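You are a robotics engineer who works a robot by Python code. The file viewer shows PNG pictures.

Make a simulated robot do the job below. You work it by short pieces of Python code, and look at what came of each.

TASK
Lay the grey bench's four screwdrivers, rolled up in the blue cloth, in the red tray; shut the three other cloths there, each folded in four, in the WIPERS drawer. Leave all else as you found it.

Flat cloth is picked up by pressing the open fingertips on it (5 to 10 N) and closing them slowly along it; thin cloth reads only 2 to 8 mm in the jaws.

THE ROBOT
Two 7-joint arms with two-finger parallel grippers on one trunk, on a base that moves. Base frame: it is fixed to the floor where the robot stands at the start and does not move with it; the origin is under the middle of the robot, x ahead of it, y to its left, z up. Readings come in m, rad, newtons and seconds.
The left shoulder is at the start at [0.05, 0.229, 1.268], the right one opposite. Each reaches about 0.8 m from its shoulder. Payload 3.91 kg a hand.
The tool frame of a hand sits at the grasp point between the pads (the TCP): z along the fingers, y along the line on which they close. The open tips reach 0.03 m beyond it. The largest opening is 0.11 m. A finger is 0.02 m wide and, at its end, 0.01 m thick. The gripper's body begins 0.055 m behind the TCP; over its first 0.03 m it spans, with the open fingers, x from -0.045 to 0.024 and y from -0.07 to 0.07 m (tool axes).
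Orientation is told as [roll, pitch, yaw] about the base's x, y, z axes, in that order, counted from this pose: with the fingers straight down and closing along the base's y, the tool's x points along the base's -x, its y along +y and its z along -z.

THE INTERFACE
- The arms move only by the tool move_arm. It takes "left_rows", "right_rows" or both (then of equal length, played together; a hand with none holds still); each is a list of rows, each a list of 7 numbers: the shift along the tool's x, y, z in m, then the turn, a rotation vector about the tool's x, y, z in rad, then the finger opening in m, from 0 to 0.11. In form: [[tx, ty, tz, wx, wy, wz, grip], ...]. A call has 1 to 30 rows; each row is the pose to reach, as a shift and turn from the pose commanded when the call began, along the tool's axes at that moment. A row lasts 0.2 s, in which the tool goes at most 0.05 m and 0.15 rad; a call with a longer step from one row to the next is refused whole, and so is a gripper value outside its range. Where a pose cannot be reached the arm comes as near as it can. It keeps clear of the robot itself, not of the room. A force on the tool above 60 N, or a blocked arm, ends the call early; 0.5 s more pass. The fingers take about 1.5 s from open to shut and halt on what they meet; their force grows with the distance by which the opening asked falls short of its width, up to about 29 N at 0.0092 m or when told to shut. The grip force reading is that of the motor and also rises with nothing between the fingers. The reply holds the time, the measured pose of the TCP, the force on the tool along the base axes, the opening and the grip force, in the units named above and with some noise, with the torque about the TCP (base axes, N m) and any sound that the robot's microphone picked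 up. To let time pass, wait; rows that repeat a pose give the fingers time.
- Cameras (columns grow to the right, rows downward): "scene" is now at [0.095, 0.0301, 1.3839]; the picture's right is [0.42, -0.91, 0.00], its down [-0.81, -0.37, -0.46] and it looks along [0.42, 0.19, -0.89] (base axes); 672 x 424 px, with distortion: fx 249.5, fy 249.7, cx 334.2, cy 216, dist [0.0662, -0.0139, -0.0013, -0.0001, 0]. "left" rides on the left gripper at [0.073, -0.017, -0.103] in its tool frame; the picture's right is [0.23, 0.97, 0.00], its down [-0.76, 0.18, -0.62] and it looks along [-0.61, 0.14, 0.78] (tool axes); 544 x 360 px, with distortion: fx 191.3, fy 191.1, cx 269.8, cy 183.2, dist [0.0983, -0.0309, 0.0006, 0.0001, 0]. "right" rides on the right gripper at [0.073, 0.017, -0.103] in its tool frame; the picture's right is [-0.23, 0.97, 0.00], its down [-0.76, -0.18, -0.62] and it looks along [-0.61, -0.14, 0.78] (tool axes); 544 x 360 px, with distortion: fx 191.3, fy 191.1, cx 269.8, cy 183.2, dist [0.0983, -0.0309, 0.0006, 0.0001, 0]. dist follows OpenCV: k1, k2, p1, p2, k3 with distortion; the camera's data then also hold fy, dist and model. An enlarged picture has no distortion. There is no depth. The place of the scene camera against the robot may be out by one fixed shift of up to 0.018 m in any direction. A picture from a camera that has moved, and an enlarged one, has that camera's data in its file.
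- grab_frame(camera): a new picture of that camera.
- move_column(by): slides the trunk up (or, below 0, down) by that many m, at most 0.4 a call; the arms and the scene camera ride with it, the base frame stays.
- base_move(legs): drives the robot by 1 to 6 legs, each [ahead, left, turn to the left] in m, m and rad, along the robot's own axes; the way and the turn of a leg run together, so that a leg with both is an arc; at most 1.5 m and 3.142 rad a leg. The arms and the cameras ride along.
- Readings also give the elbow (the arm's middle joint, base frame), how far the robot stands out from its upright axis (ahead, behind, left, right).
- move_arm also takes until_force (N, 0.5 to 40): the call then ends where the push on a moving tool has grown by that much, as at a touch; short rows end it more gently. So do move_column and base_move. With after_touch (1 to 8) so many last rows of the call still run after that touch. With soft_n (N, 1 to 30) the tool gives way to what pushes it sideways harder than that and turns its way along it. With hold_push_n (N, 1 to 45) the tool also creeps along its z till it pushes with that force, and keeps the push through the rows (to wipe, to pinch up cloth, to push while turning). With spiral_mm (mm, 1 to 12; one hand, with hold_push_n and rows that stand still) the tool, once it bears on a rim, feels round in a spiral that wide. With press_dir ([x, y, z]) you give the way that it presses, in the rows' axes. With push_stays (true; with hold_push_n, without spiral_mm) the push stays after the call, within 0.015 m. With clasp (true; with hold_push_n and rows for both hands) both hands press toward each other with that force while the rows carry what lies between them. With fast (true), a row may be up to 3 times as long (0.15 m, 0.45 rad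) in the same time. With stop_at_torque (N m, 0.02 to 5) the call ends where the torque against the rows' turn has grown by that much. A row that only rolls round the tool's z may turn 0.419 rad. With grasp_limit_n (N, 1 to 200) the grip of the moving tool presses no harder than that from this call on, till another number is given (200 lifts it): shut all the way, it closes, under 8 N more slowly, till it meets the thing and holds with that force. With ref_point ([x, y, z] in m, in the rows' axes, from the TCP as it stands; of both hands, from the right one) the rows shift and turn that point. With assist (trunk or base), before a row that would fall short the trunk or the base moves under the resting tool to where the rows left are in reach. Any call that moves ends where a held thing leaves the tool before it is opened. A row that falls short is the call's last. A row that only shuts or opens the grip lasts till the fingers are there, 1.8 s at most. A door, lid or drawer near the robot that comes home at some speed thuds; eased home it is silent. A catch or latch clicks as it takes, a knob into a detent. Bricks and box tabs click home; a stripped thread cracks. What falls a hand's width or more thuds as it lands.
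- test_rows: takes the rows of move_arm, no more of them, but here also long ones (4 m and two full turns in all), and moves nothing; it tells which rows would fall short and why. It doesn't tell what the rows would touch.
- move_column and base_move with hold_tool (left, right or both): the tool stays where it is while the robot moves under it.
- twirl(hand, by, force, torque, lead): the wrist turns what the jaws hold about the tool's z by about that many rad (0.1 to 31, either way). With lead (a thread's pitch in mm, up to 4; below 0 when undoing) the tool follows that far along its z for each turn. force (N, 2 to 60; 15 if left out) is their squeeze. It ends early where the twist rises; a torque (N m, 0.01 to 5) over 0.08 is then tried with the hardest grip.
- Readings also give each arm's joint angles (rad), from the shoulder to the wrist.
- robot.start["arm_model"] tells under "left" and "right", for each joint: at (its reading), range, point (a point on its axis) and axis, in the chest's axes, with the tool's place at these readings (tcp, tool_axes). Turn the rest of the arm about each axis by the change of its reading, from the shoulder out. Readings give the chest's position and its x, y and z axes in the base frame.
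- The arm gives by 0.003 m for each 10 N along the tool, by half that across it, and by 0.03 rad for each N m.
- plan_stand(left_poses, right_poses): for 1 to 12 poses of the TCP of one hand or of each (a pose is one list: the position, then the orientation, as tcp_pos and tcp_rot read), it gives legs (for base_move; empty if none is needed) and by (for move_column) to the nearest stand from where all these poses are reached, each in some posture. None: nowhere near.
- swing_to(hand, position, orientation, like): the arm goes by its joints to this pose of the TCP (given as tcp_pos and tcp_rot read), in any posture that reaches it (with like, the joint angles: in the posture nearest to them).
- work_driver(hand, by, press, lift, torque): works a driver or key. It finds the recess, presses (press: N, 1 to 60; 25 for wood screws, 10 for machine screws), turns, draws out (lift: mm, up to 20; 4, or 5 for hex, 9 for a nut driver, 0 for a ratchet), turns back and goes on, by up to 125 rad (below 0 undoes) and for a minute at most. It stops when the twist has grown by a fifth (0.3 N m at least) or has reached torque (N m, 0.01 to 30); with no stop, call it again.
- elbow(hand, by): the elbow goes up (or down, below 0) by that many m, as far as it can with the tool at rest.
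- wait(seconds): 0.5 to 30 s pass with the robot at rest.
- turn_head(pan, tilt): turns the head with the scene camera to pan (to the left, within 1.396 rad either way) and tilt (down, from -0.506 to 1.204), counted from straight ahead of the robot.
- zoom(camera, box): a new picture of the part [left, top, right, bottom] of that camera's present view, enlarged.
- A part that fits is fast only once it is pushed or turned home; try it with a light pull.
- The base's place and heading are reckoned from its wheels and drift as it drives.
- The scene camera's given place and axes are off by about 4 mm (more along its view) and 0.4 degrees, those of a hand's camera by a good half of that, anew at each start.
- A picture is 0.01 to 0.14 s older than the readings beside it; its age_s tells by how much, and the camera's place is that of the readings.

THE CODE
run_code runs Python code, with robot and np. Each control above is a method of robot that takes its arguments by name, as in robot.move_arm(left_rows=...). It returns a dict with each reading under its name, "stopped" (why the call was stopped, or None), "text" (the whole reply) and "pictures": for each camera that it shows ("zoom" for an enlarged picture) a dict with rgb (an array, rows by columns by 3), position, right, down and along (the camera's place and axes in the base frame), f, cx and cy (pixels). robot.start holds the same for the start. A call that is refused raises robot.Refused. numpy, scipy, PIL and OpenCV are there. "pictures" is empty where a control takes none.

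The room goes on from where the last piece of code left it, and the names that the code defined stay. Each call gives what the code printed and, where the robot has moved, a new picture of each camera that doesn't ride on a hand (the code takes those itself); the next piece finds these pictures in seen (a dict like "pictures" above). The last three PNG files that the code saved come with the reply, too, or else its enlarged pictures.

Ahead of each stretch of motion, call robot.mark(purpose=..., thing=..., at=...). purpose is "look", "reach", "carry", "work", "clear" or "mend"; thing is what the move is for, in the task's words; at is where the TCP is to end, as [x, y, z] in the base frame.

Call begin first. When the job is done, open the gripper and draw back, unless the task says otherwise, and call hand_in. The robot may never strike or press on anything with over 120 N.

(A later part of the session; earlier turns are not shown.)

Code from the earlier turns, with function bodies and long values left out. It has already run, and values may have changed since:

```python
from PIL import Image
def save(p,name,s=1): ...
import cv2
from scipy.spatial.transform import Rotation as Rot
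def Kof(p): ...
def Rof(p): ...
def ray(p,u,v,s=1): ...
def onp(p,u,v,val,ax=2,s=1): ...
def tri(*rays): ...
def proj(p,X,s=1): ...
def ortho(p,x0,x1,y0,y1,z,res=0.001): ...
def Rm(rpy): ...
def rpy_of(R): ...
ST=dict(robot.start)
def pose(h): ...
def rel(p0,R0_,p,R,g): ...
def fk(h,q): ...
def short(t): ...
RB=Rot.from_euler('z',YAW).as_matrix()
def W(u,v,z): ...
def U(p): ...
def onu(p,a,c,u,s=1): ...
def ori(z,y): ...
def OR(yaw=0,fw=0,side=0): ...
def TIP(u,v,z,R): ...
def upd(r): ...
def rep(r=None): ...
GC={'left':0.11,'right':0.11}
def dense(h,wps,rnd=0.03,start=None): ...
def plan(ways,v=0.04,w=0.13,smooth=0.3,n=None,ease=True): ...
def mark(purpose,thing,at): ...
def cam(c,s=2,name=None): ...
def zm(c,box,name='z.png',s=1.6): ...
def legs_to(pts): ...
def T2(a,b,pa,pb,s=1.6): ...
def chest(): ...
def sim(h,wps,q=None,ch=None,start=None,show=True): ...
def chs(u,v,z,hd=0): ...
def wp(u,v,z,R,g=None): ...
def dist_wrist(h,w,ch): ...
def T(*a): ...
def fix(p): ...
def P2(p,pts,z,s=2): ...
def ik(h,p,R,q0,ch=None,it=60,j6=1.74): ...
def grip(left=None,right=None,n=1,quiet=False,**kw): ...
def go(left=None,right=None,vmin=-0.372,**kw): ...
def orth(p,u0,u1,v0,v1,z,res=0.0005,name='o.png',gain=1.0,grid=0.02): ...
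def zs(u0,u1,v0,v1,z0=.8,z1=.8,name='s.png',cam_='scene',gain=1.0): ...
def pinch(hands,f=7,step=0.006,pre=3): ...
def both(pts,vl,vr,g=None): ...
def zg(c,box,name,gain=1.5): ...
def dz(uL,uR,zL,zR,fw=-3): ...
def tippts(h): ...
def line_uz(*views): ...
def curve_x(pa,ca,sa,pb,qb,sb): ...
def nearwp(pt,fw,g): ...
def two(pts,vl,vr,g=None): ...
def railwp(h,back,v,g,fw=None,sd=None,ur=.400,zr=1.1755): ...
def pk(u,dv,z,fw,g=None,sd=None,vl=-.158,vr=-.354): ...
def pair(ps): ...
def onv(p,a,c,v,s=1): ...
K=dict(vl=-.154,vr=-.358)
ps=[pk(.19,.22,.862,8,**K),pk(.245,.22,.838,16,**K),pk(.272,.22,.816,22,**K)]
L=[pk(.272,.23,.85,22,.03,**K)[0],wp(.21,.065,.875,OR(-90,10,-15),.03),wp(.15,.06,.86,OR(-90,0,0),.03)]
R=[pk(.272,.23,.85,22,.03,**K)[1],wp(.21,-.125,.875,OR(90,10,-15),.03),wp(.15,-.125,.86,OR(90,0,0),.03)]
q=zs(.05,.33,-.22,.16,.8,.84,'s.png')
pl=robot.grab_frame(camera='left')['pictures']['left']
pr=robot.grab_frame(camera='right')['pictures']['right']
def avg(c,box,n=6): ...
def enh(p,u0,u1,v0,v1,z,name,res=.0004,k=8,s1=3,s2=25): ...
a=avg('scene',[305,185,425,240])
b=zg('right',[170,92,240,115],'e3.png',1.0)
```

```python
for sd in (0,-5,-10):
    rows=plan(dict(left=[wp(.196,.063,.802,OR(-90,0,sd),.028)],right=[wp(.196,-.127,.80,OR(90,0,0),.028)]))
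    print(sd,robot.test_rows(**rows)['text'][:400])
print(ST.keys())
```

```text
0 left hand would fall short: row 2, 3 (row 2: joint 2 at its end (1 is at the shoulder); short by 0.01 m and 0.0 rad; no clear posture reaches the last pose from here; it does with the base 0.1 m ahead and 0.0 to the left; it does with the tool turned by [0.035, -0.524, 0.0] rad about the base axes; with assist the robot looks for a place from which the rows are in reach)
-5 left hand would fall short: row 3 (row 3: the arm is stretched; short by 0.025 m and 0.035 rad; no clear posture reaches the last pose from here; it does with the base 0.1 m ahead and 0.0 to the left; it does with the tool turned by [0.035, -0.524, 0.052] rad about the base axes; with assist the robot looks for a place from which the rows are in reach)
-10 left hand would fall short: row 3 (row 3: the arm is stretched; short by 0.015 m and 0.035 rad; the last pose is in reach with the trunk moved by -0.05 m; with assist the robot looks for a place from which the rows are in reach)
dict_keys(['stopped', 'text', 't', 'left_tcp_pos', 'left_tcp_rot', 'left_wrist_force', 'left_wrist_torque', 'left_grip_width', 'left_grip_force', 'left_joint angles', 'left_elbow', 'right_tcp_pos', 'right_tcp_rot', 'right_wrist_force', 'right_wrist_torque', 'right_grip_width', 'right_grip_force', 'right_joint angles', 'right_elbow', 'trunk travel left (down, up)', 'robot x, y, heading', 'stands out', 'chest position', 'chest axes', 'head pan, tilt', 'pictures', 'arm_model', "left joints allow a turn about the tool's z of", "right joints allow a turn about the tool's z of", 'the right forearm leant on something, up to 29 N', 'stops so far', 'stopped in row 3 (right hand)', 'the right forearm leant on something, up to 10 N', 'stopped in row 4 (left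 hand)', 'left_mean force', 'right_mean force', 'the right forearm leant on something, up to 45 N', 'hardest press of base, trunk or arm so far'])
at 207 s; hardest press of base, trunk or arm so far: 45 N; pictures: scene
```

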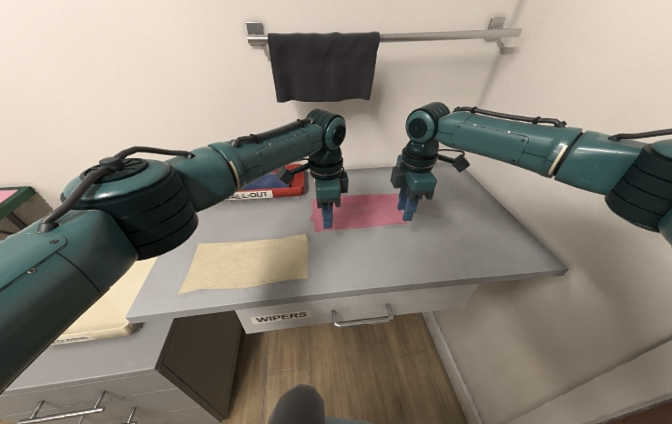

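```python
c0,A0=chest()
for du,dv in[(.07,0),(.06,-.02),(.08,0)]:
    ch=(c0+RB@np.array([du,dv,0]),A0);print('---',du,dv)
    for h,v,y in(('left',.063,-90),('right',-.127,90)):
        p,R=pose(h)
        sim(h,[wp(.196,v,.80,OR(y)),wp(.29,v,1.04,OR(y,20)),wp(.15,v,.92,OR(y,20)),wp(.04,v,.805,OR(y,10)),wp(.16,v,.80,OR(y)),wp(.16,v,.93,OR(y)),wp(.04,v,.81,OR(y,28))],ch=ch,start=(p+RB@np.array([du,dv,0]),R))
print(ST['stands out'])
```

```text
--- 0.07 0
left err 0.0001 (max 0.0001) elbow [0.003 0.29  1.061] minv 0.272 q [ 1.37 -0.08 -1.58  0.85  1.42 -1.44 -0.64]
left err 0.0001 (max 0.0001) elbow [-0.004  0.261  1.186] minv 0.261 q [ 1.78 -0.18 -1.48  0.61  1.4  -1.52 -0.79]
left err 0.0000 (max 0.0000) elbow [0.011 0.357 1.132] minv 0.261 q [ 1.61  0.13 -1.59  1.56  1.26 -1.5  -0.13]
left err 0.0000 (max 0.0000) elbow [0.006 0.36  1.066] minv 0.261 q [ 1.4   0.14 -1.72  1.77  1.19 -1.45  0.1 ]
left err 0.0000 (max 0.0000) elbow [0.006 0.318 1.064] minv 0.261 q [ 1.39  0.01 -1.63  1.09  1.44 -1.43 -0.48]
left err 0.0000 (max 0.0000) elbow [0.012 0.324 1.13 ] minv 0.261 q [ 1.59  0.03 -1.51  1.15  1.57 -1.64 -0.45]
left err 0.0000 (max 0.0000) elbow [0.009 0.345 1.079] minv 0.261 q [ 1.45  0.09 -1.86  1.94  0.88 -1.51  0.39]
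right err 0.0001 (max 0.0001) elbow [-0.044 -0.3    1.075] minv -0.300 q [ 1.39  0.67 -1.61  1.35  1.47 -1.4  -0.88]
right err 0.0000 (max 0.0000) elbow [-0.033 -0.281  1.173] minv -0.303 q [ 1.76  0.6  -1.47  1.2   1.44 -1.53 -0.97]
right err 0.0000 (max 0.0000) elbow [-0.104 -0.369  1.122] minv -0.369 q [ 1.57  0.98 -1.56  1.97  1.28 -1.4  -0.55]
right err 0.0000 (max 0.0000) elbow [-0.135 -0.387  1.085] minv -0.387 q [ 1.36  1.08 -1.7   2.19  1.14 -1.31 -0.38]
right err 0.0000 (max 0.0000) elbow [-0.06  -0.322  1.08 ] minv -0.387 q [ 1.41  0.76 -1.65  1.53  1.46 -1.38 -0.78]
right err 0.0000 (max 0.0000) elbow [-0.062 -0.329  1.133] minv -0.387 q [ 1.62  0.79 -1.55  1.59  1.61 -1.63 -0.77]
right err 0.0000 (max 0.0000) elbow [-0.162 -0.401  1.079] minv -0.401 q [ 1.29  1.17 -1.78  2.39  0.65 -1.24 -0.14]
--- 0.06 -0.02
left err 0.0001 (max 0.0001) elbow [-0.005  0.283  1.061] minv 0.254 q [ 1.38 -0.04 -1.58  0.85  1.42 -1.44 -0.68]
left err 0.0001 (max 0.0001) elbow [-0.011  0.252  1.185] minv 0.252 q [ 1.78 -0.14 -1.48  0.61  1.4  -1.52 -0.82]
left err 0.0000 (max 0.0000) elbow [-0.001  0.354  1.131] minv 0.252 q [ 1.6   0.19 -1.59  1.58  1.26 -1.49 -0.17]
left err 0.0000 (max 0.0000) elbow [-0.006  0.36   1.066] minv 0.252 q [ 1.4   0.21 -1.72  1.8   1.19 -1.44  0.06]
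left err 0.0000 (max 0.0000) elbow [-0.003  0.312  1.064] minv 0.252 q [ 1.39  0.05 -1.63  1.1   1.44 -1.43 -0.51]
left err 0.0000 (max 0.0000) elbow [0.002 0.318 1.13 ] minv 0.252 q [ 1.59  0.07 -1.51  1.16  1.57 -1.64 -0.49]
left err 0.0000 (max 0.0000) elbow [-0.003  0.348  1.077] minv 0.252 q [ 1.45  0.17 -1.86  1.97  0.86 -1.49  0.35]
right err 0.0001 (max 0.0001) elbow [-0.043 -0.302  1.073] minv -0.307 q [ 1.39  0.6  -1.61  1.29  1.47 -1.4  -0.87]
right err 0.0000 (max 0.0000) elbow [-0.033 -0.282  1.175] minv -0.307 q [ 1.76  0.53 -1.48  1.14  1.44 -1.52 -0.96]
right err 0.0000 (max 0.0000) elbow [-0.097 -0.374  1.123] minv -0.374 q [ 1.58  0.9  -1.56  1.93  1.28 -1.4  -0.52]
right err 0.0000 (max 0.0000) elbow [-0.124 -0.393  1.082] minv -0.393 q [ 1.37  1.   -1.7   2.16  1.15 -1.32 -0.34]
right err 0.0000 (max 0.0000) elbow [-0.058 -0.326  1.079] minv -0.393 q [ 1.41  0.7  -1.65  1.48  1.46 -1.38 -0.76]
right err 0.0000 (max 0.0000) elbow [-0.059 -0.332  1.134] minv -0.393 q [ 1.62  0.72 -1.55  1.53  1.61 -1.62 -0.75]
right err 0.0000 (max 0.0000) elbow [-0.147 -0.407  1.076] minv -0.407 q [ 1.32  1.08 -1.78  2.36  0.67 -1.28 -0.1 ]
--- 0.08 0
left err 0.0001 (max 0.0002) elbow [0.014 0.299 1.06 ] minv 0.274 q [ 1.37 -0.05 -1.59  0.92  1.42 -1.45 -0.59]
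left err 0.0000 (max 0.0000) elbow [0.01  0.274 1.186] minv 0.274 q [ 1.78 -0.14 -1.47  0.72  1.39 -1.54 -0.73]
left err 0.0000 (max 0.0001) elbow [0.021 0.359 1.131] minv 0.274 q [ 1.6   0.14 -1.59  1.6   1.26 -1.52 -0.1 ]
left err 0.0000 (max 0.0000) elbow [0.016 0.36  1.064] minv 0.274 q [ 1.4   0.14 -1.72  1.81  1.19 -1.46  0.13]
left err 0.0000 (max 0.0000) elbow [0.017 0.324 1.063] minv 0.274 q [ 1.39  0.03 -1.63  1.15  1.43 -1.44 -0.44]
left err 0.0000 (max 0.0000) elbow [0.022 0.329 1.129] minv 0.274 q [ 1.59  0.04 -1.5   1.21  1.56 -1.64 -0.41]
left err 0.0000 (max 0.0000) elbow [0.019 0.343 1.078] minv 0.274 q [ 1.45  0.08 -1.87  1.97  0.88 -1.53  0.42]
right err 0.0001 (max 0.0001) elbow [-0.039 -0.307  1.075] minv -0.307 q [ 1.39  0.7  -1.61  1.4   1.46 -1.39 -0.85]
right err 0.0000 (max 0.0000) elbow [-0.027 -0.289  1.172] minv -0.310 q [ 1.76  0.63 -1.47  1.26  1.44 -1.54 -0.94]
right err 0.0000 (max 0.0000) elbow [-0.099 -0.372  1.122] minv -0.372 q [ 1.57  1.   -1.55  2.01  1.28 -1.41 -0.53]
right err 0.0000 (max 0.0000) elbow [-0.129 -0.39   1.085] minv -0.390 q [ 1.36  1.1  -1.71  2.23  1.12 -1.31 -0.36]
right err 0.0000 (max 0.0000) elbow [-0.055 -0.328  1.081] minv -0.390 q [ 1.4   0.79 -1.65  1.58  1.45 -1.38 -0.75]
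right err 0.0000 (max 0.0000) elbow [-0.057 -0.334  1.133] minv -0.390 q [ 1.62  0.81 -1.55  1.63  1.61 -1.63 -0.74]
right err 0.0000 (max 0.0000) elbow [-0.156 -0.403  1.079] minv -0.403 q [ 1.28  1.18 -1.78  2.43  0.63 -1.25 -0.13]
[0.62, 0.3, 0.3, 0.46]
at 207 s; hardest press of base, trunk or arm so far: 45 N; pictures: none, as the robot has not moved
```

```python
mark('mend','pink cloth',W(.215,-.125,.89))
upd(robot.base_move(legs=[[.065,0,0]]));rep()
pl=cam('left');pr=cam('right')
```

```text
left tip [0.2158 0.0612 0.8602] z [-0.  0. -1.] y [ 1. -0. -0.] w 0.0304 gf 0.1 F [-0.2 -0.8 -0.2] 
    elbow [-0.     0.269  1.094] q [1.478, -0.155, -1.532, 0.684, 1.471, -1.538, -0.74]
right tip [ 0.216  -0.1242  0.8601] z [-0. -0. -1.] y [-1. -0.  0.] w 0.0301 gf 0.1 F [ 0.2  0.2 -0.2] 
    elbow [-0.036 -0.286  1.1  ] q [1.491, 0.621, -1.569, 1.251, 1.524, -1.51, -0.934]
t 207.9 chest [-0.3513  0.1054  1.1212] base [0.0608, 0.2418, 0.088]
at 208 s; hardest press of base, trunk or arm so far: 45 N; pictures: scene, left.png, right.png
```

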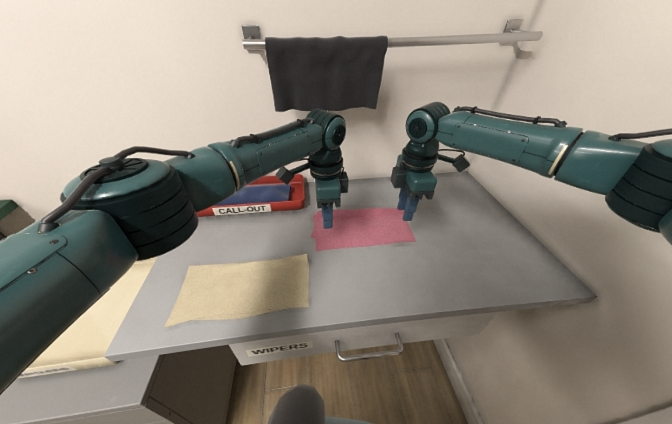

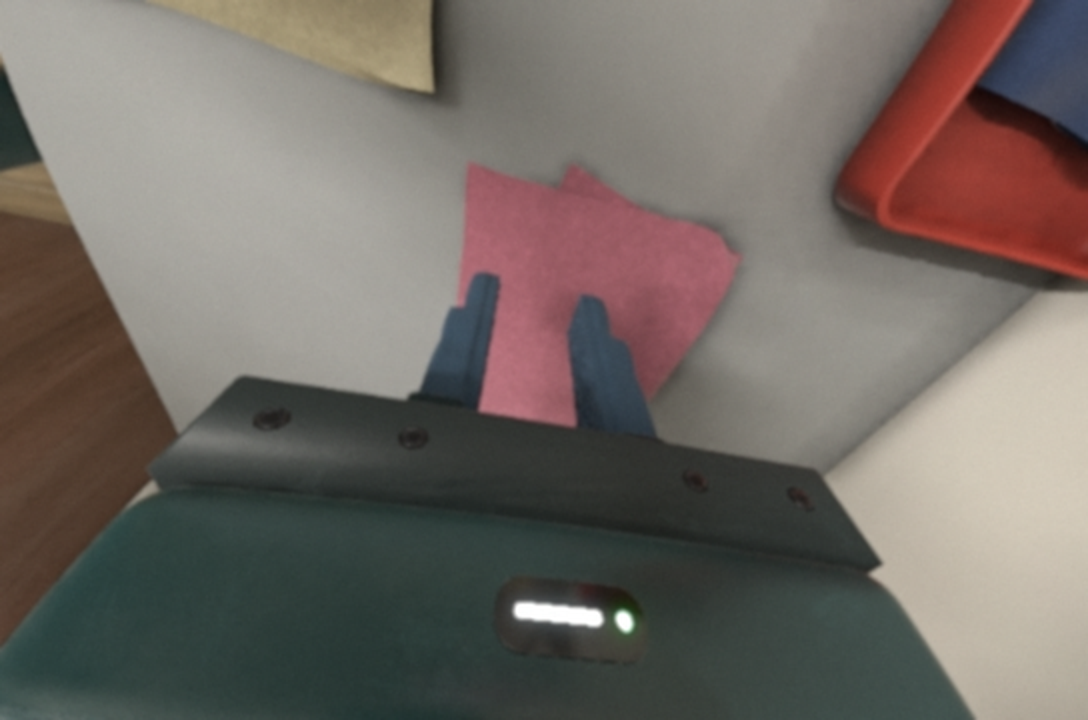

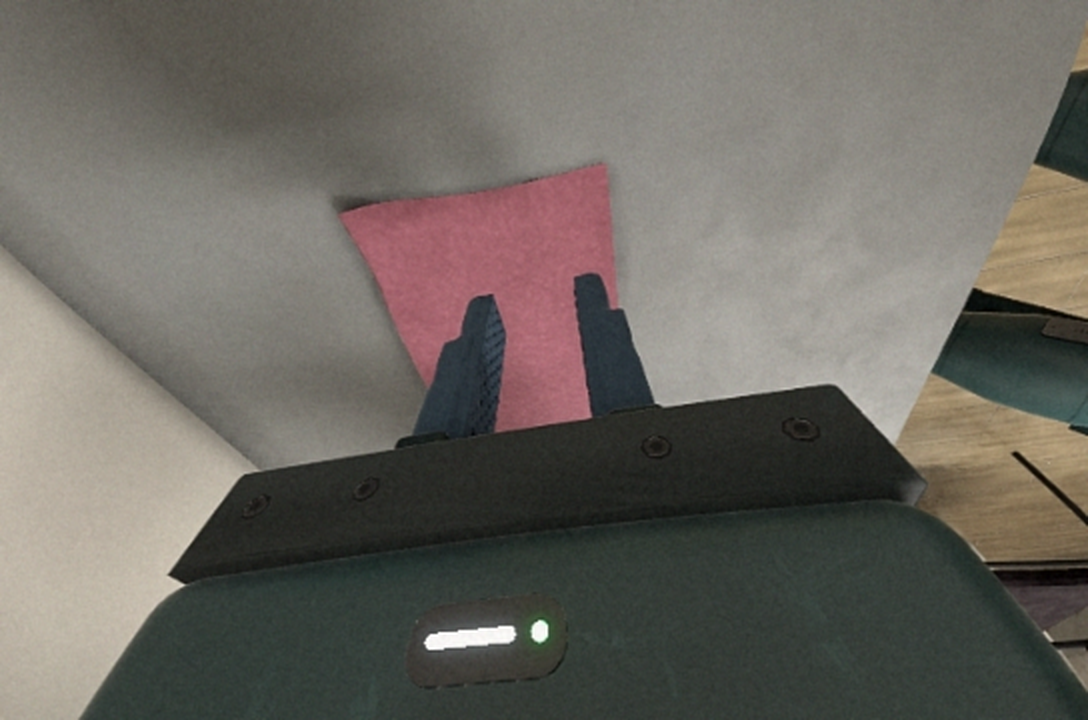

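```python
pl=robot.grab_frame(camera='left')['pictures']['left'];pr=robot.grab_frame(camera='right')['pictures']['right']
a=P2(pl,[(470,162),(575,166),(458,300)],.803);b=P2(pr,[(605,163),(618,305),(515,185)],.80);print(a,b)
uL=a[0,0]+.021;uR=b[0,0]+.018
L=[wp(uL,.065,.825,OR(-90),.028),wp(uL,.065,.8050,OR(-90),.028)];R=[wp(uR,-.128,.823,OR(90),.028),wp(uR,-.128,.8025,OR(90),.028)]
mark('mend','pink cloth',R[-1][0])
go(left=L,right=R,v=[.03,.012],quiet=True)
pinch(['left','right'],f=7,step=.006,pre=2)
cam('left');cam('right')
```

```text
[[0.1767 0.0924 0.803 ]
 [0.2218 0.1016 0.803 ]
 [0.1775 0.0237 0.803 ]] [[ 0.1803 -0.1535  0.8   ]
 [ 0.1814 -0.0808  0.8   ]
 [ 0.2217 -0.1542  0.8   ]]
stopped: None ['left_mean force: [0.8, -0.62, 6.72]', 'right_mean force: [-0.8, 0.49, 6.6]', "left joints allow a turn about the tool's z of: [2.269, -3.665]", "right joints allow a turn about the tool's z of: [3.84, -2.094]", 'hardest press of base, trunk or arm so far: 45 N', 'stops so far: 1']
left tip [0.197  0.065  0.8035] z [ 0.  0. -1.] y [1. 0. 0.] w 0.0 gf 22.7 F [-0.3 -0.4  7.7] 
    elbow [-0.002  0.287  1.06 ] q [1.368, -0.096, -1.555, 0.808, 1.4, -1.457, -0.663]
right tip [ 0.198  -0.1274  0.7994] z [ 0.  0. -1.] y [-1. -0. -0.] w 0.0085 gf 8.1 F [-0.4  0.7  6.2] 
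    elbow [-0.046 -0.295  1.071] q [1.374, 0.658, -1.581, 1.311, 1.452, -1.401, -0.902]
t 217.1 chest [-0.3525  0.1057  1.121 ] base [0.0612, 0.2419, 0.088]
at 217 s; hardest press of base, trunk or arm so far: 45 N; pictures: scene, left.png, right.png
```

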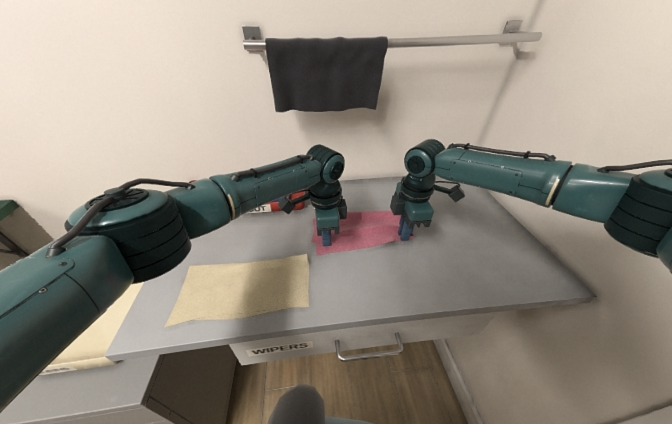

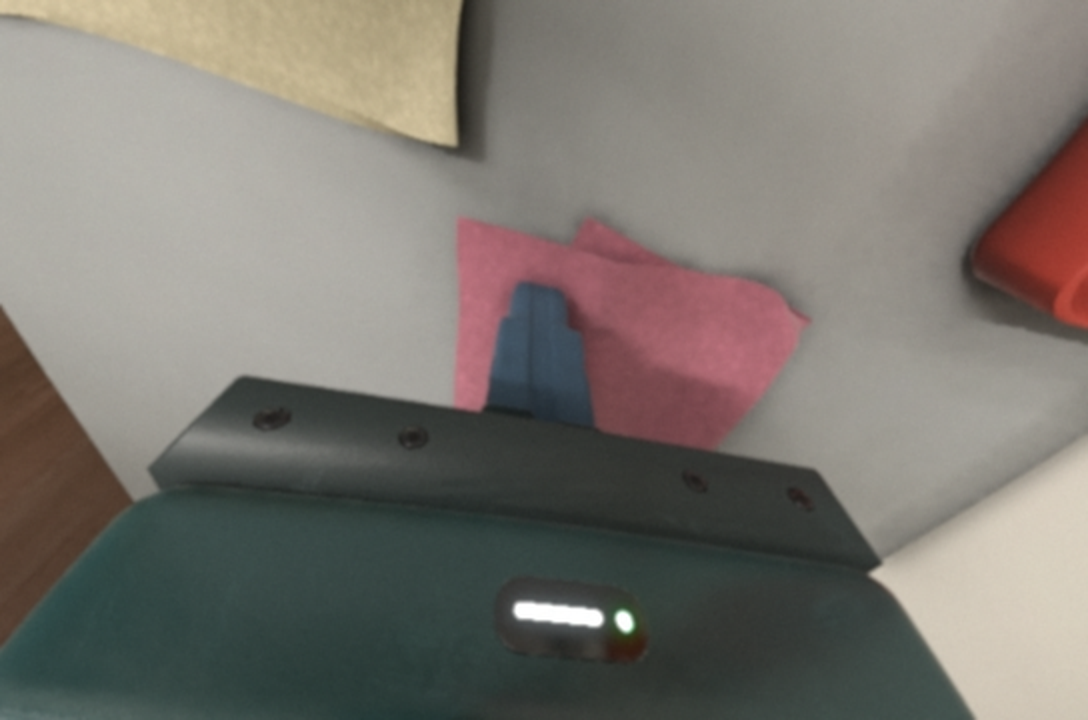

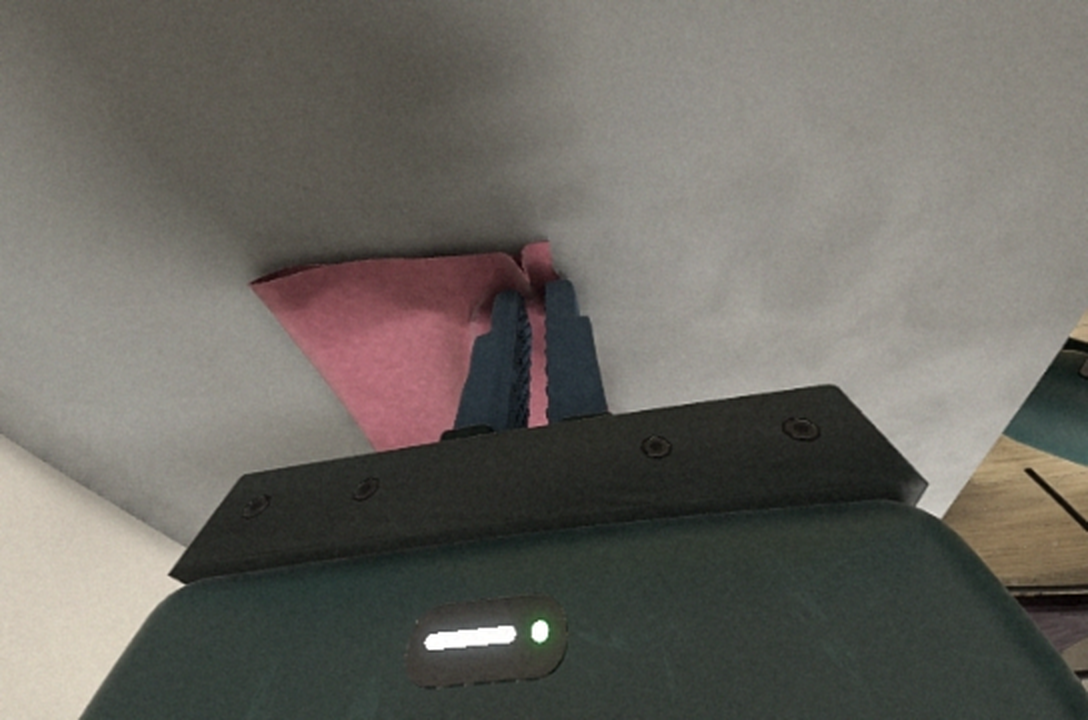

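```python
pl=robot.grab_frame(camera='left')['pictures']['left']
print(P2(pl,[(459,217),(455,400),(590,219),(573,244),(808,321)],.803))
z1=zg('left',[200,90,420,230],'z1.png',1.2)
z2=zg('right',[210,100,330,190],'z2.png',1.6)
q=zs(.14,.33,-.19,.12,.8,.83,'s.png',gain=1.2)
```

```text
[[0.1627 0.0914 0.803 ]
 [0.1691 0.0059 0.803 ]
 [0.2058 0.1009 0.803 ]
 [0.2026 0.0915 0.803 ]
 [0.3017 0.0813 0.803 ]]
at 217 s; hardest press of base, trunk or arm so far: 45 N; pictures: z1.png, z2.png, s.png
```

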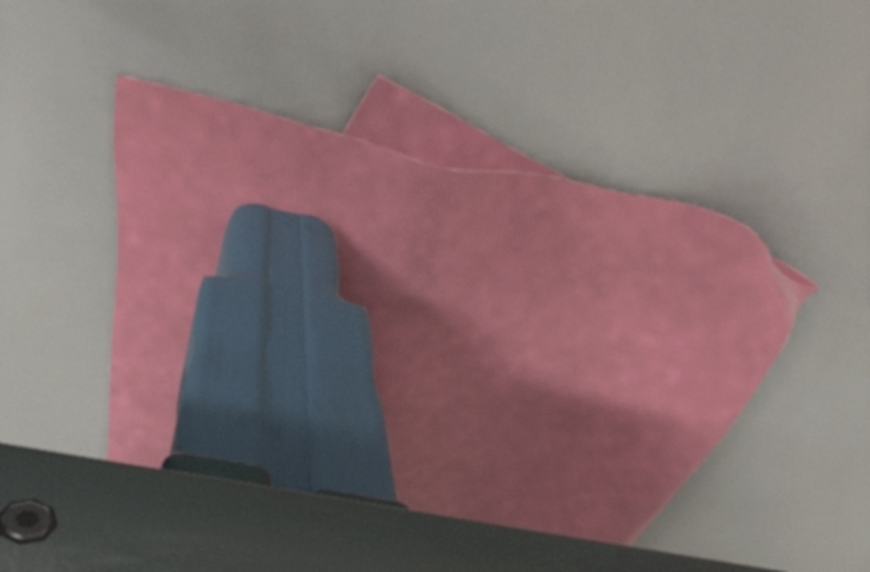

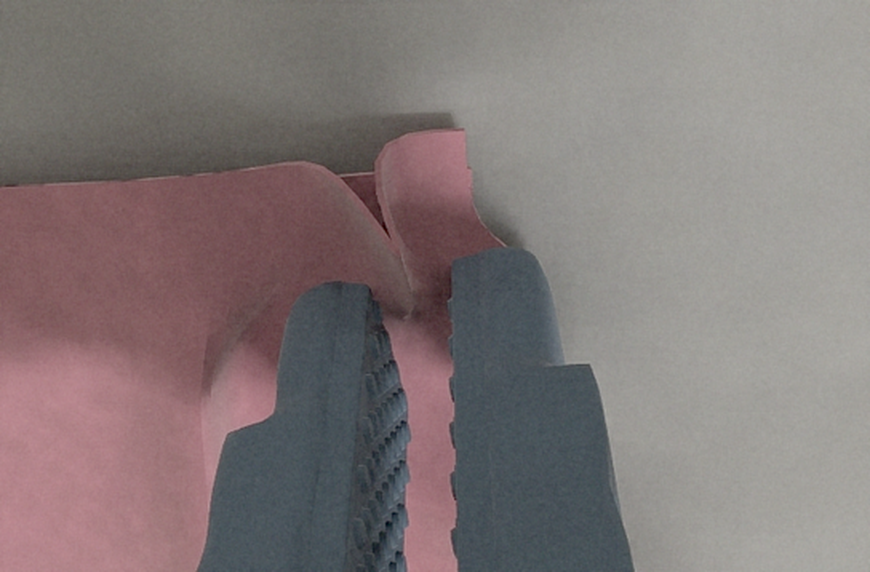

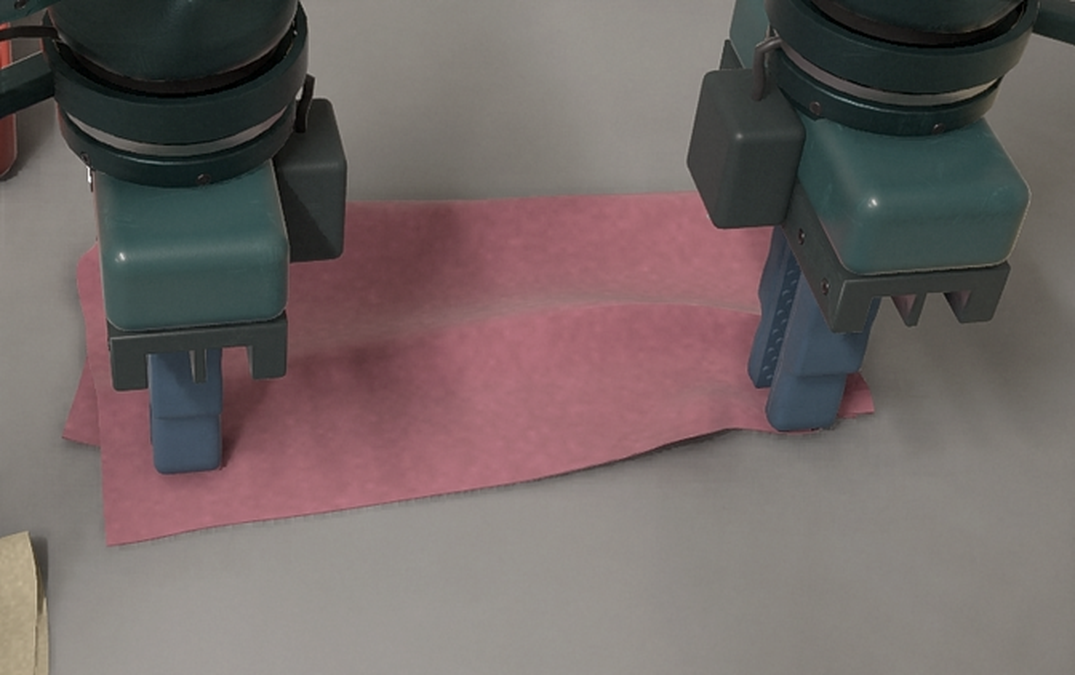

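```python
Rl=OR(-90,1.3,0)
L=[wp(.196,.066,.813,OR(-90),.006),wp(.186,.074,.816,Rl,.028),wp(.1815,.078,.812,Rl,.028),wp(.1815,.078,.8050,Rl,.028)]
mark('mend','pink cloth',L[-1][0])
go(left=L,v=.005)
z1=zg('left',[200,90,420,230],'z1.png',1.2)
```

```text
stopped: None ["left joints allow a turn about the tool's z of: [2.443, -3.665]", 'hardest press of base, trunk or arm so far: 45 N', 'stops so far: 1']
left tip [0.1811 0.0782 0.8034] z [ 0.02 -0.   -1.  ] y [1.   0.   0.02] w 0.0281 gf 0.1 F [ 0.4 -0.5  3.7] 
    elbow [0.001 0.32  1.057] q [1.361, 0.01, -1.557, 1.016, 1.37, -1.456, -0.562]
right tip [ 0.1981 -0.1274  0.7994] z [ 0.  0. -1.] y [-1. -0. -0.] w 0.0085 gf 8.0 F [-1.3  0.7  7.4] 
    elbow [-0.046 -0.295  1.071] q [1.374, 0.656, -1.581, 1.309, 1.452, -1.403, -0.902]
t 219.1 chest [-0.3523  0.1057  1.1211] base [0.0612, 0.2419, 0.088]
at 219 s; hardest press of base, trunk or arm so far: 45 N; pictures: scene, z1.png
```

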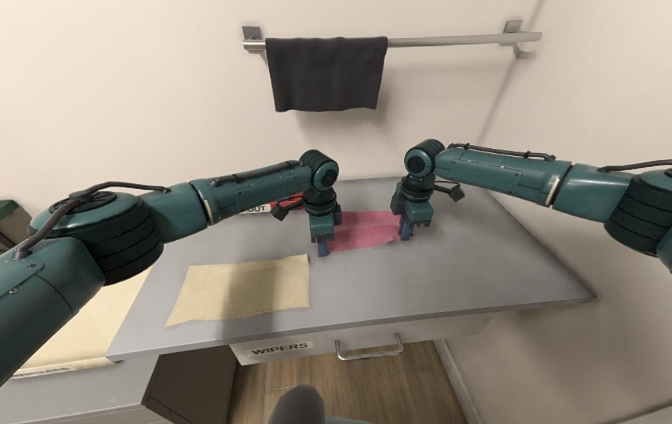

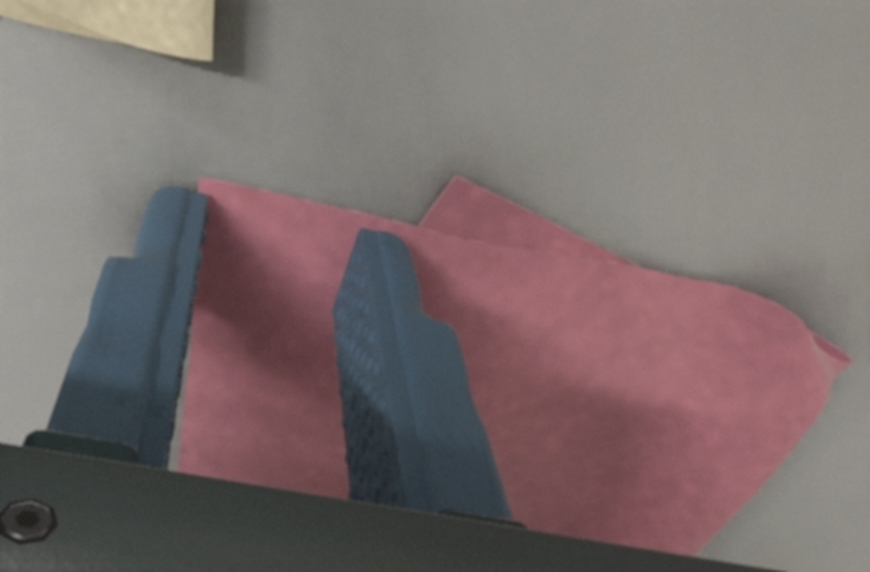

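```python
print(ST['left_wrist_torque'])
pinch(['left'],f=7,step=.006,pre=2)
z1=zg('left',[200,90,420,230],'z1.png',1.2)
```

```text
[0.2, -0.02, 0.01]
stopped: None ['left_mean force: [-1.03, -0.87, 6.68]', 'right_mean force: [-1.1, 0.56, 8.03]', "left joints allow a turn about the tool's z of: [2.443, -3.665]", 'hardest press of base, trunk or arm so far: 45 N', 'stops so far: 1']
left tip [0.1809 0.0773 0.803 ] z [ 0.02  0.   -1.  ] y [1.   0.   0.02] w 0.0 gf 20.3 F [-1.9 -0.1  8.3] 
    elbow [0.001 0.318 1.056] q [1.36, 0.005, -1.559, 1.011, 1.365, -1.459, -0.562]
right tip [ 0.1981 -0.1275  0.7994] z [ 0. -0. -1.] y [-1. -0. -0.] w 0.0085 gf 8.1 F [-0.9  0.7  7.7] 
    elbow [-0.046 -0.295  1.07 ] q [1.374, 0.656, -1.581, 1.309, 1.45, -1.401, -0.902]
t 221.9 chest [-0.3528  0.1057  1.1211] base [0.0612, 0.2419, 0.088]
at 222 s; hardest press of base, trunk or arm so far: 45 N; pictures: scene, z1.png
```

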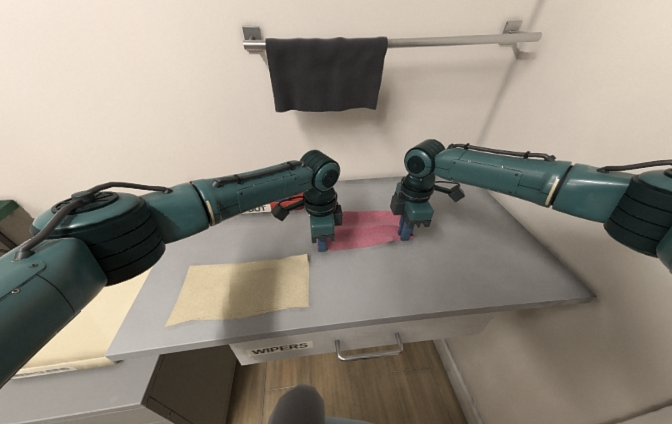

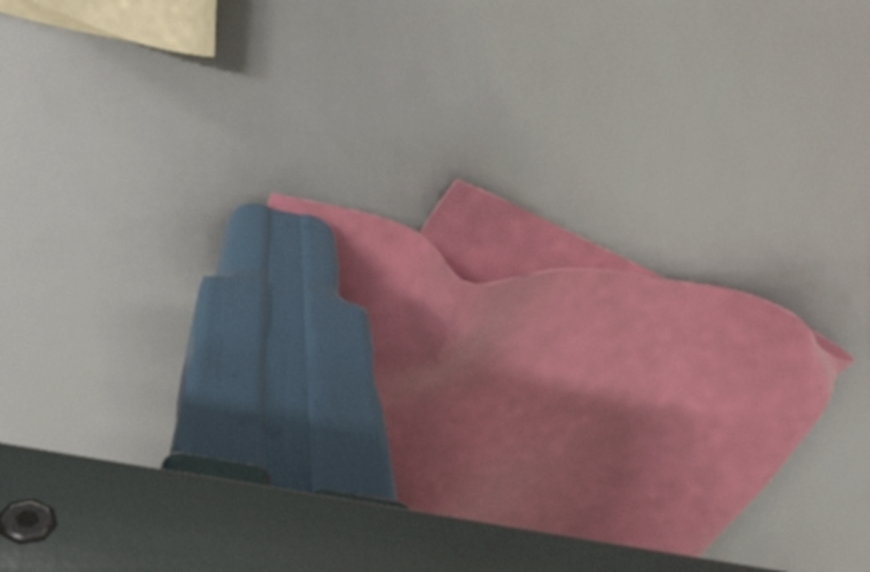

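```python
def ft(h):
    return RB.T@np.array(ST[h+'_wrist_force']),RB.T@np.array(ST[h+'_wrist_torque'])
print('closed',*[x.round(3) for x in ft('left')])
mark('mend','pink cloth',pose('left')[0])
rows=[[0,0,0,0,0,0,g] for g in(.008,.015,.022,.028)]
upd(robot.move_arm(left_rows=rows));GC['left']=.028
print('open',*[x.round(3) for x in ft('left')]);rep()
z1=zg('left',[200,90,420,230],'z1.png',1.2)
```

```text
closed [-1.91  -0.051  8.3  ] [0.134 0.05  0.01 ]
open [-1.358 -0.696  4.3  ] [ 0.12  -0.009  0.   ]
left tip [0.182  0.0776 0.8035] z [ 0.02  0.   -1.  ] y [ 1.   -0.    0.02] w 0.0279 gf 0.0 F [-1.4 -0.7  4.3] 
    elbow [0.001 0.317 1.056] q [1.36, 0.002, -1.553, 0.998, 1.367, -1.463, -0.571]
right tip [ 0.1981 -0.1275  0.7994] z [ 0.  0. -1.] y [-1. -0. -0.] w 0.0085 gf 7.6 F [-1.   0.8  8.1] 
    elbow [-0.046 -0.295  1.07 ] q [1.374, 0.656, -1.581, 1.309, 1.452, -1.403, -0.902]
t 224.2 chest [-0.3525  0.1057  1.1211] base [0.0611, 0.2419, 0.088]
at 224 s; hardest press of base, trunk or arm so far: 45 N; pictures: scene, z1.png
```

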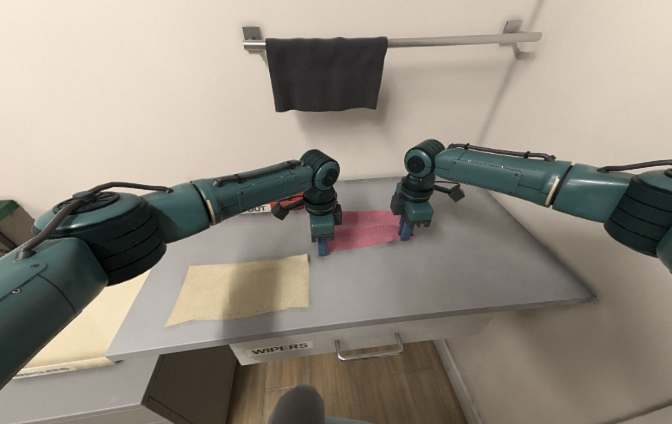

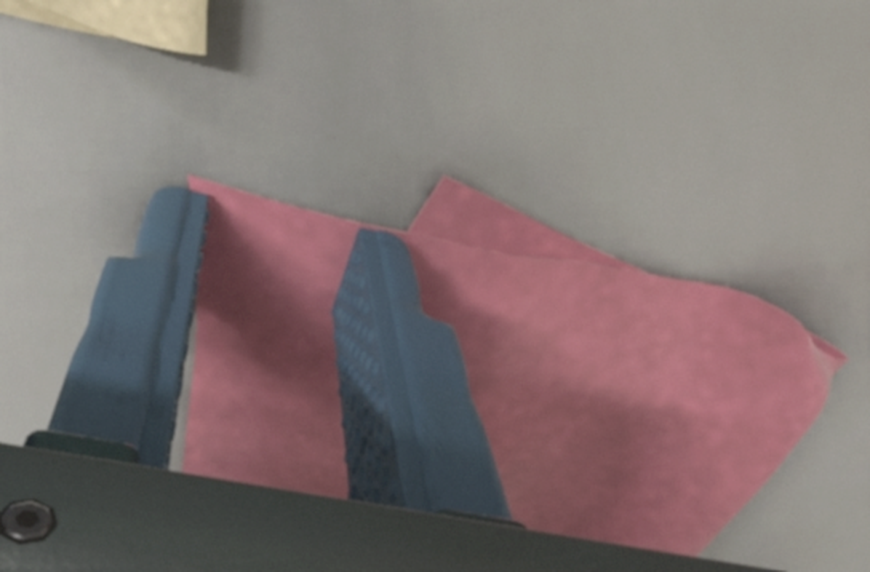

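```python
def tilt(h,deg,g):
    "row: turn about the bench v axis through the fingertip; >0 = fingers lean forward"
    p,R=pose(h);ax=R.T@(RB@np.array([0,-1.,0]));w=ax*np.radians(deg);Rr=Rot.from_rotvec(w).as_matrix();t=np.array([0,0,.03])
    return list(t-Rr@t)+list(w)+[g]
r0=tilt('left',-1.1,.028)
rows=[r0,r0,r0]+[r0[:6]+[g] for g in(.023,.018)]
upd(robot.move_arm(left_rows=rows,hold_push_n=8));GC['left']=.018
print('half',*[x.round(3) for x in ft('left')]);rep()
z1=zg('left',[200,90,420,230],'z1.png',1.2)
```

```text
half [ 1.433 -0.914  6.2  ] [ 0.077 -0.167  0.   ]
left tip [0.1839 0.0776 0.8034] z [ 0.01  0.   -1.  ] y [1.   0.   0.01] w 0.0184 gf 1.0 F [ 1.4 -0.9  6.2] 
    elbow [0.001 0.315 1.056] q [1.358, -0.007, -1.548, 0.976, 1.372, -1.466, -0.585]
right tip [ 0.1981 -0.1274  0.7994] z [ 0.  0. -1.] y [-1. -0. -0.] w 0.0085 gf 8.3 F [-1.5  0.6  8.9] 
    elbow [-0.046 -0.295  1.07 ] q [1.374, 0.656, -1.581, 1.309, 1.452, -1.403, -0.902]
t 225.9 chest [-0.3525  0.1057  1.121 ] base [0.0612, 0.2419, 0.088]
at 226 s; hardest press of base, trunk or arm so far: 45 N; pictures: scene, z1.png
```

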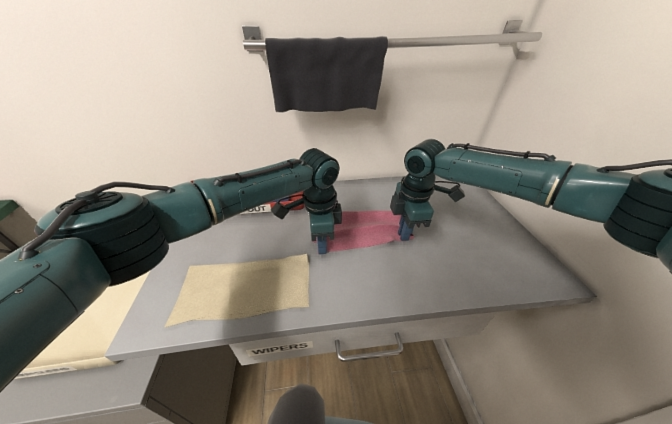

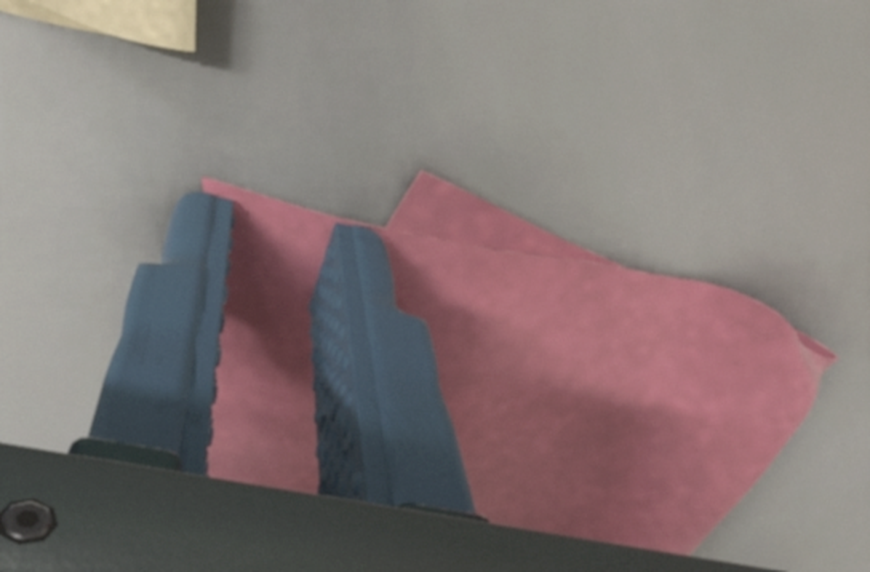

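```python
r0=tilt('left',.35,.018)
rows=[r0,r0]+[r0[:6]+[g] for g in(.012,.006,0,0)]
upd(robot.move_arm(left_rows=rows,hold_push_n=8));GC['left']=0
print('shut',*[x.round(3) for x in ft('left')]);rep()
z1=zg('left',[200,90,420,230],'z1.png',1.2)
```

```text
shut [ 2.016 -1.161  7.9  ] [ 0.12 -0.13  0.01]
left tip [0.184  0.0776 0.8033] z [ 0.02 -0.   -1.  ] y [1.   0.   0.02] w 0.0 gf 15.6 F [ 2.  -1.2  7.9] 
    elbow [0.001 0.316 1.056] q [1.356, -0.002, -1.546, 0.984, 1.37, -1.461, -0.581]
right tip [ 0.1981 -0.1274  0.7994] z [ 0.  0. -1.] y [-1. -0. -0.] w 0.0085 gf 8.3 F [-1.2  0.7  8.2] 
    elbow [-0.046 -0.295  1.07 ] q [1.374, 0.656, -1.581, 1.309, 1.452, -1.403, -0.902]
t 232.6 chest [-0.3525  0.1057  1.121 ] base [0.0612, 0.2419, 0.088]
at 233 s; hardest press of base, trunk or arm so far: 45 N; pictures: scene, z1.png
```

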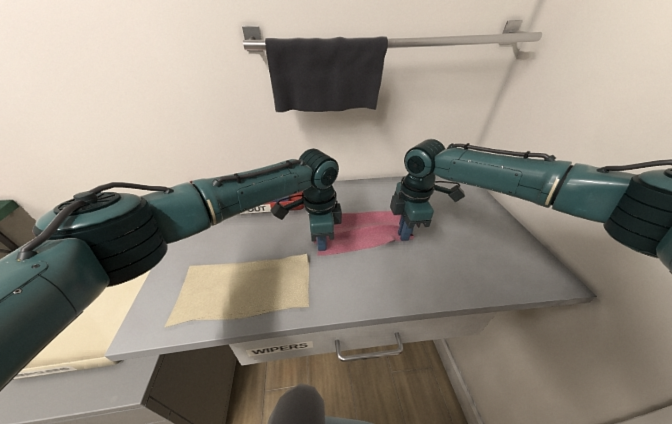

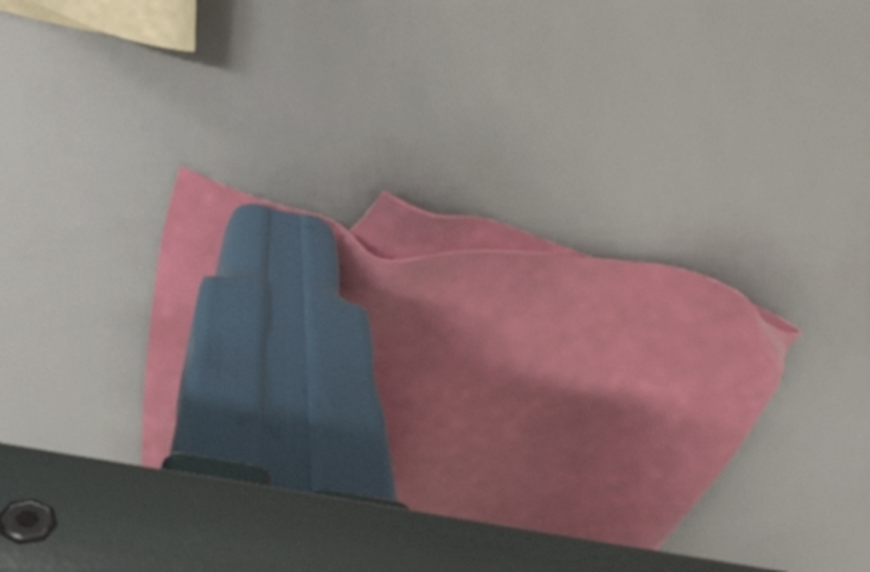

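```python
Rl=OR(-90,2.5,0)
L=[wp(.184,.0775,.811,OR(-90,1,0),.004),wp(.192,.072,.820,Rl,.035),wp(.199,.068,.818,Rl,.06)]
mark('mend','pink cloth',L[-1][0])
go(left=L,v=.004,hold=1)
print('free',*[x.round(3) for x in ft('left')])
z1=zg('left',[190,90,420,230],'z1.png',1.2)
q=zs(.14,.33,-.19,.12,.8,.83,'s.png',gain=1.2)
```

```text
stopped: None ["left joints allow a turn about the tool's z of: [2.269, -3.665]", 'hardest press of base, trunk or arm so far: 45 N', 'stops so far: 1']
left tip [0.1973 0.0679 0.813 ] z [ 0.03 -0.   -1.  ] y [ 1.   -0.    0.03] w 0.0603 gf 0.1 F [-0.2 -0.9 -0.2] 
    elbow [0.    0.299 1.062] q [1.375, -0.058, -1.536, 0.892, 1.363, -1.466, -0.621]
right tip [ 0.1981 -0.1274  0.7994] z [ 0.  0. -1.] y [-1. -0. -0.] w 0.0085 gf 8.0 F [-1.8  0.5  8.6] 
    elbow [-0.046 -0.295  1.071] q [1.375, 0.656, -1.581, 1.309, 1.452, -1.403, -0.902]
t 234.6 chest [-0.3521  0.1057  1.121 ] base [0.0612, 0.2419, 0.088]
free [-0.17  -0.889 -0.2  ] [ 0.129 -0.02   0.01 ]
at 235 s; hardest press of base, trunk or arm so far: 45 N; pictures: scene, z1.png, s.png
```

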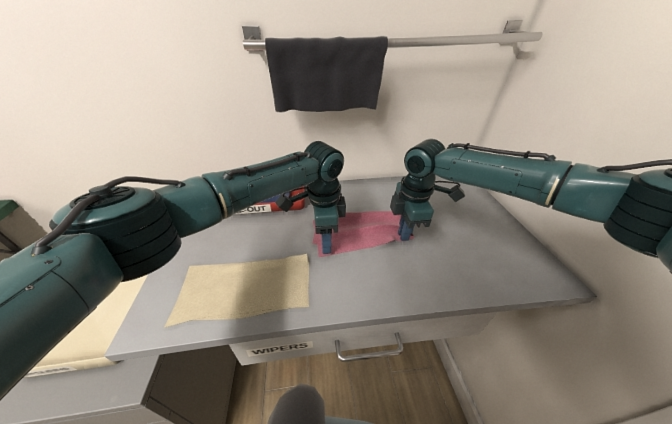

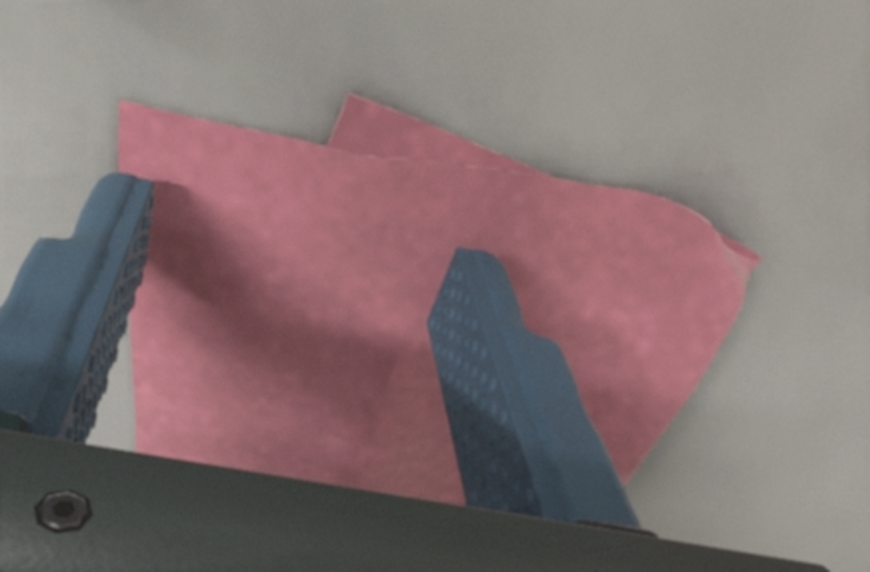

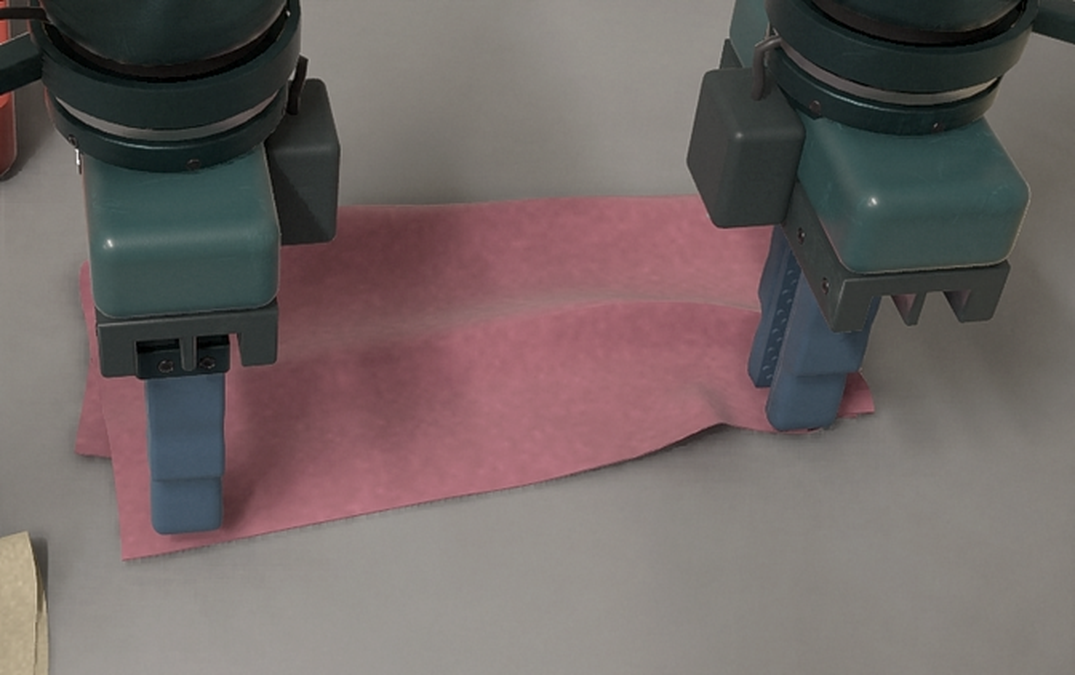

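```python
a=P2(z1,[(118,100),(120,170),(130,330),(135,450),(352,94),(328,143)],.803,1.6);print(a)
ue=np.interp(.068,a[3::-1,1],a[3::-1,0]);print(ue)
Rl=OR(-90,1.6,0);uc=ue+.007+.03
L=[wp(uc,.068,.812,Rl,.06),wp(uc,.068,.8058,Rl,.06)]
mark('mend','pink cloth',L[-1][0])
go(left=L,v=.006,quiet=True)
rows=[[0,0,0,0,0,0,g] for g in(.06,.06,.052,.044,.036,.028)]
upd(robot.move_arm(left_rows=rows,hold_push_n=6));GC['left']=.028
print('half',*[x.round(3) for x in ft('left')]);rep()
z1=zg('left',[190,90,420,230],'z1.png',1.2)
q=zs(.14,.33,-.19,.12,.8,.83,'s.png',gain=1.2)
```

```text
[[ 0.1563  0.0875  0.803 ]
 [ 0.1577  0.0736  0.803 ]
 [ 0.1628  0.0349  0.803 ]
 [ 0.1672 -0.0038  0.803 ]
 [ 0.1989  0.098   0.803 ]
 [ 0.1968  0.0878  0.803 ]]
0.15842413210041803
half [-1.098 -1.218  6.3  ] [0.117 0.081 0.   ]
left tip [0.1954 0.0674 0.8036] z [ 0.03  0.   -1.  ] y [ 1.   -0.01  0.02] w 0.0283 gf 1.1 F [-1.1 -1.2  6.3] 
    elbow [-0.001  0.295  1.056] q [1.356, -0.07, -1.534, 0.867, 1.353, -1.461, -0.641]
right tip [ 0.1981 -0.1275  0.7994] z [ 0.  0. -1.] y [-1. -0. -0.] w 0.0085 gf 7.8 F [-1.1  0.7  8.1] 
    elbow [-0.046 -0.295  1.07 ] q [1.374, 0.656, -1.581, 1.309, 1.452, -1.403, -0.902]
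t 242.1 chest [-0.3526  0.1057  1.1211] base [0.0612, 0.2419, 0.088]
at 242 s; hardest press of base, trunk or arm so far: 45 N; pictures: scene, z1.png, s.png
```

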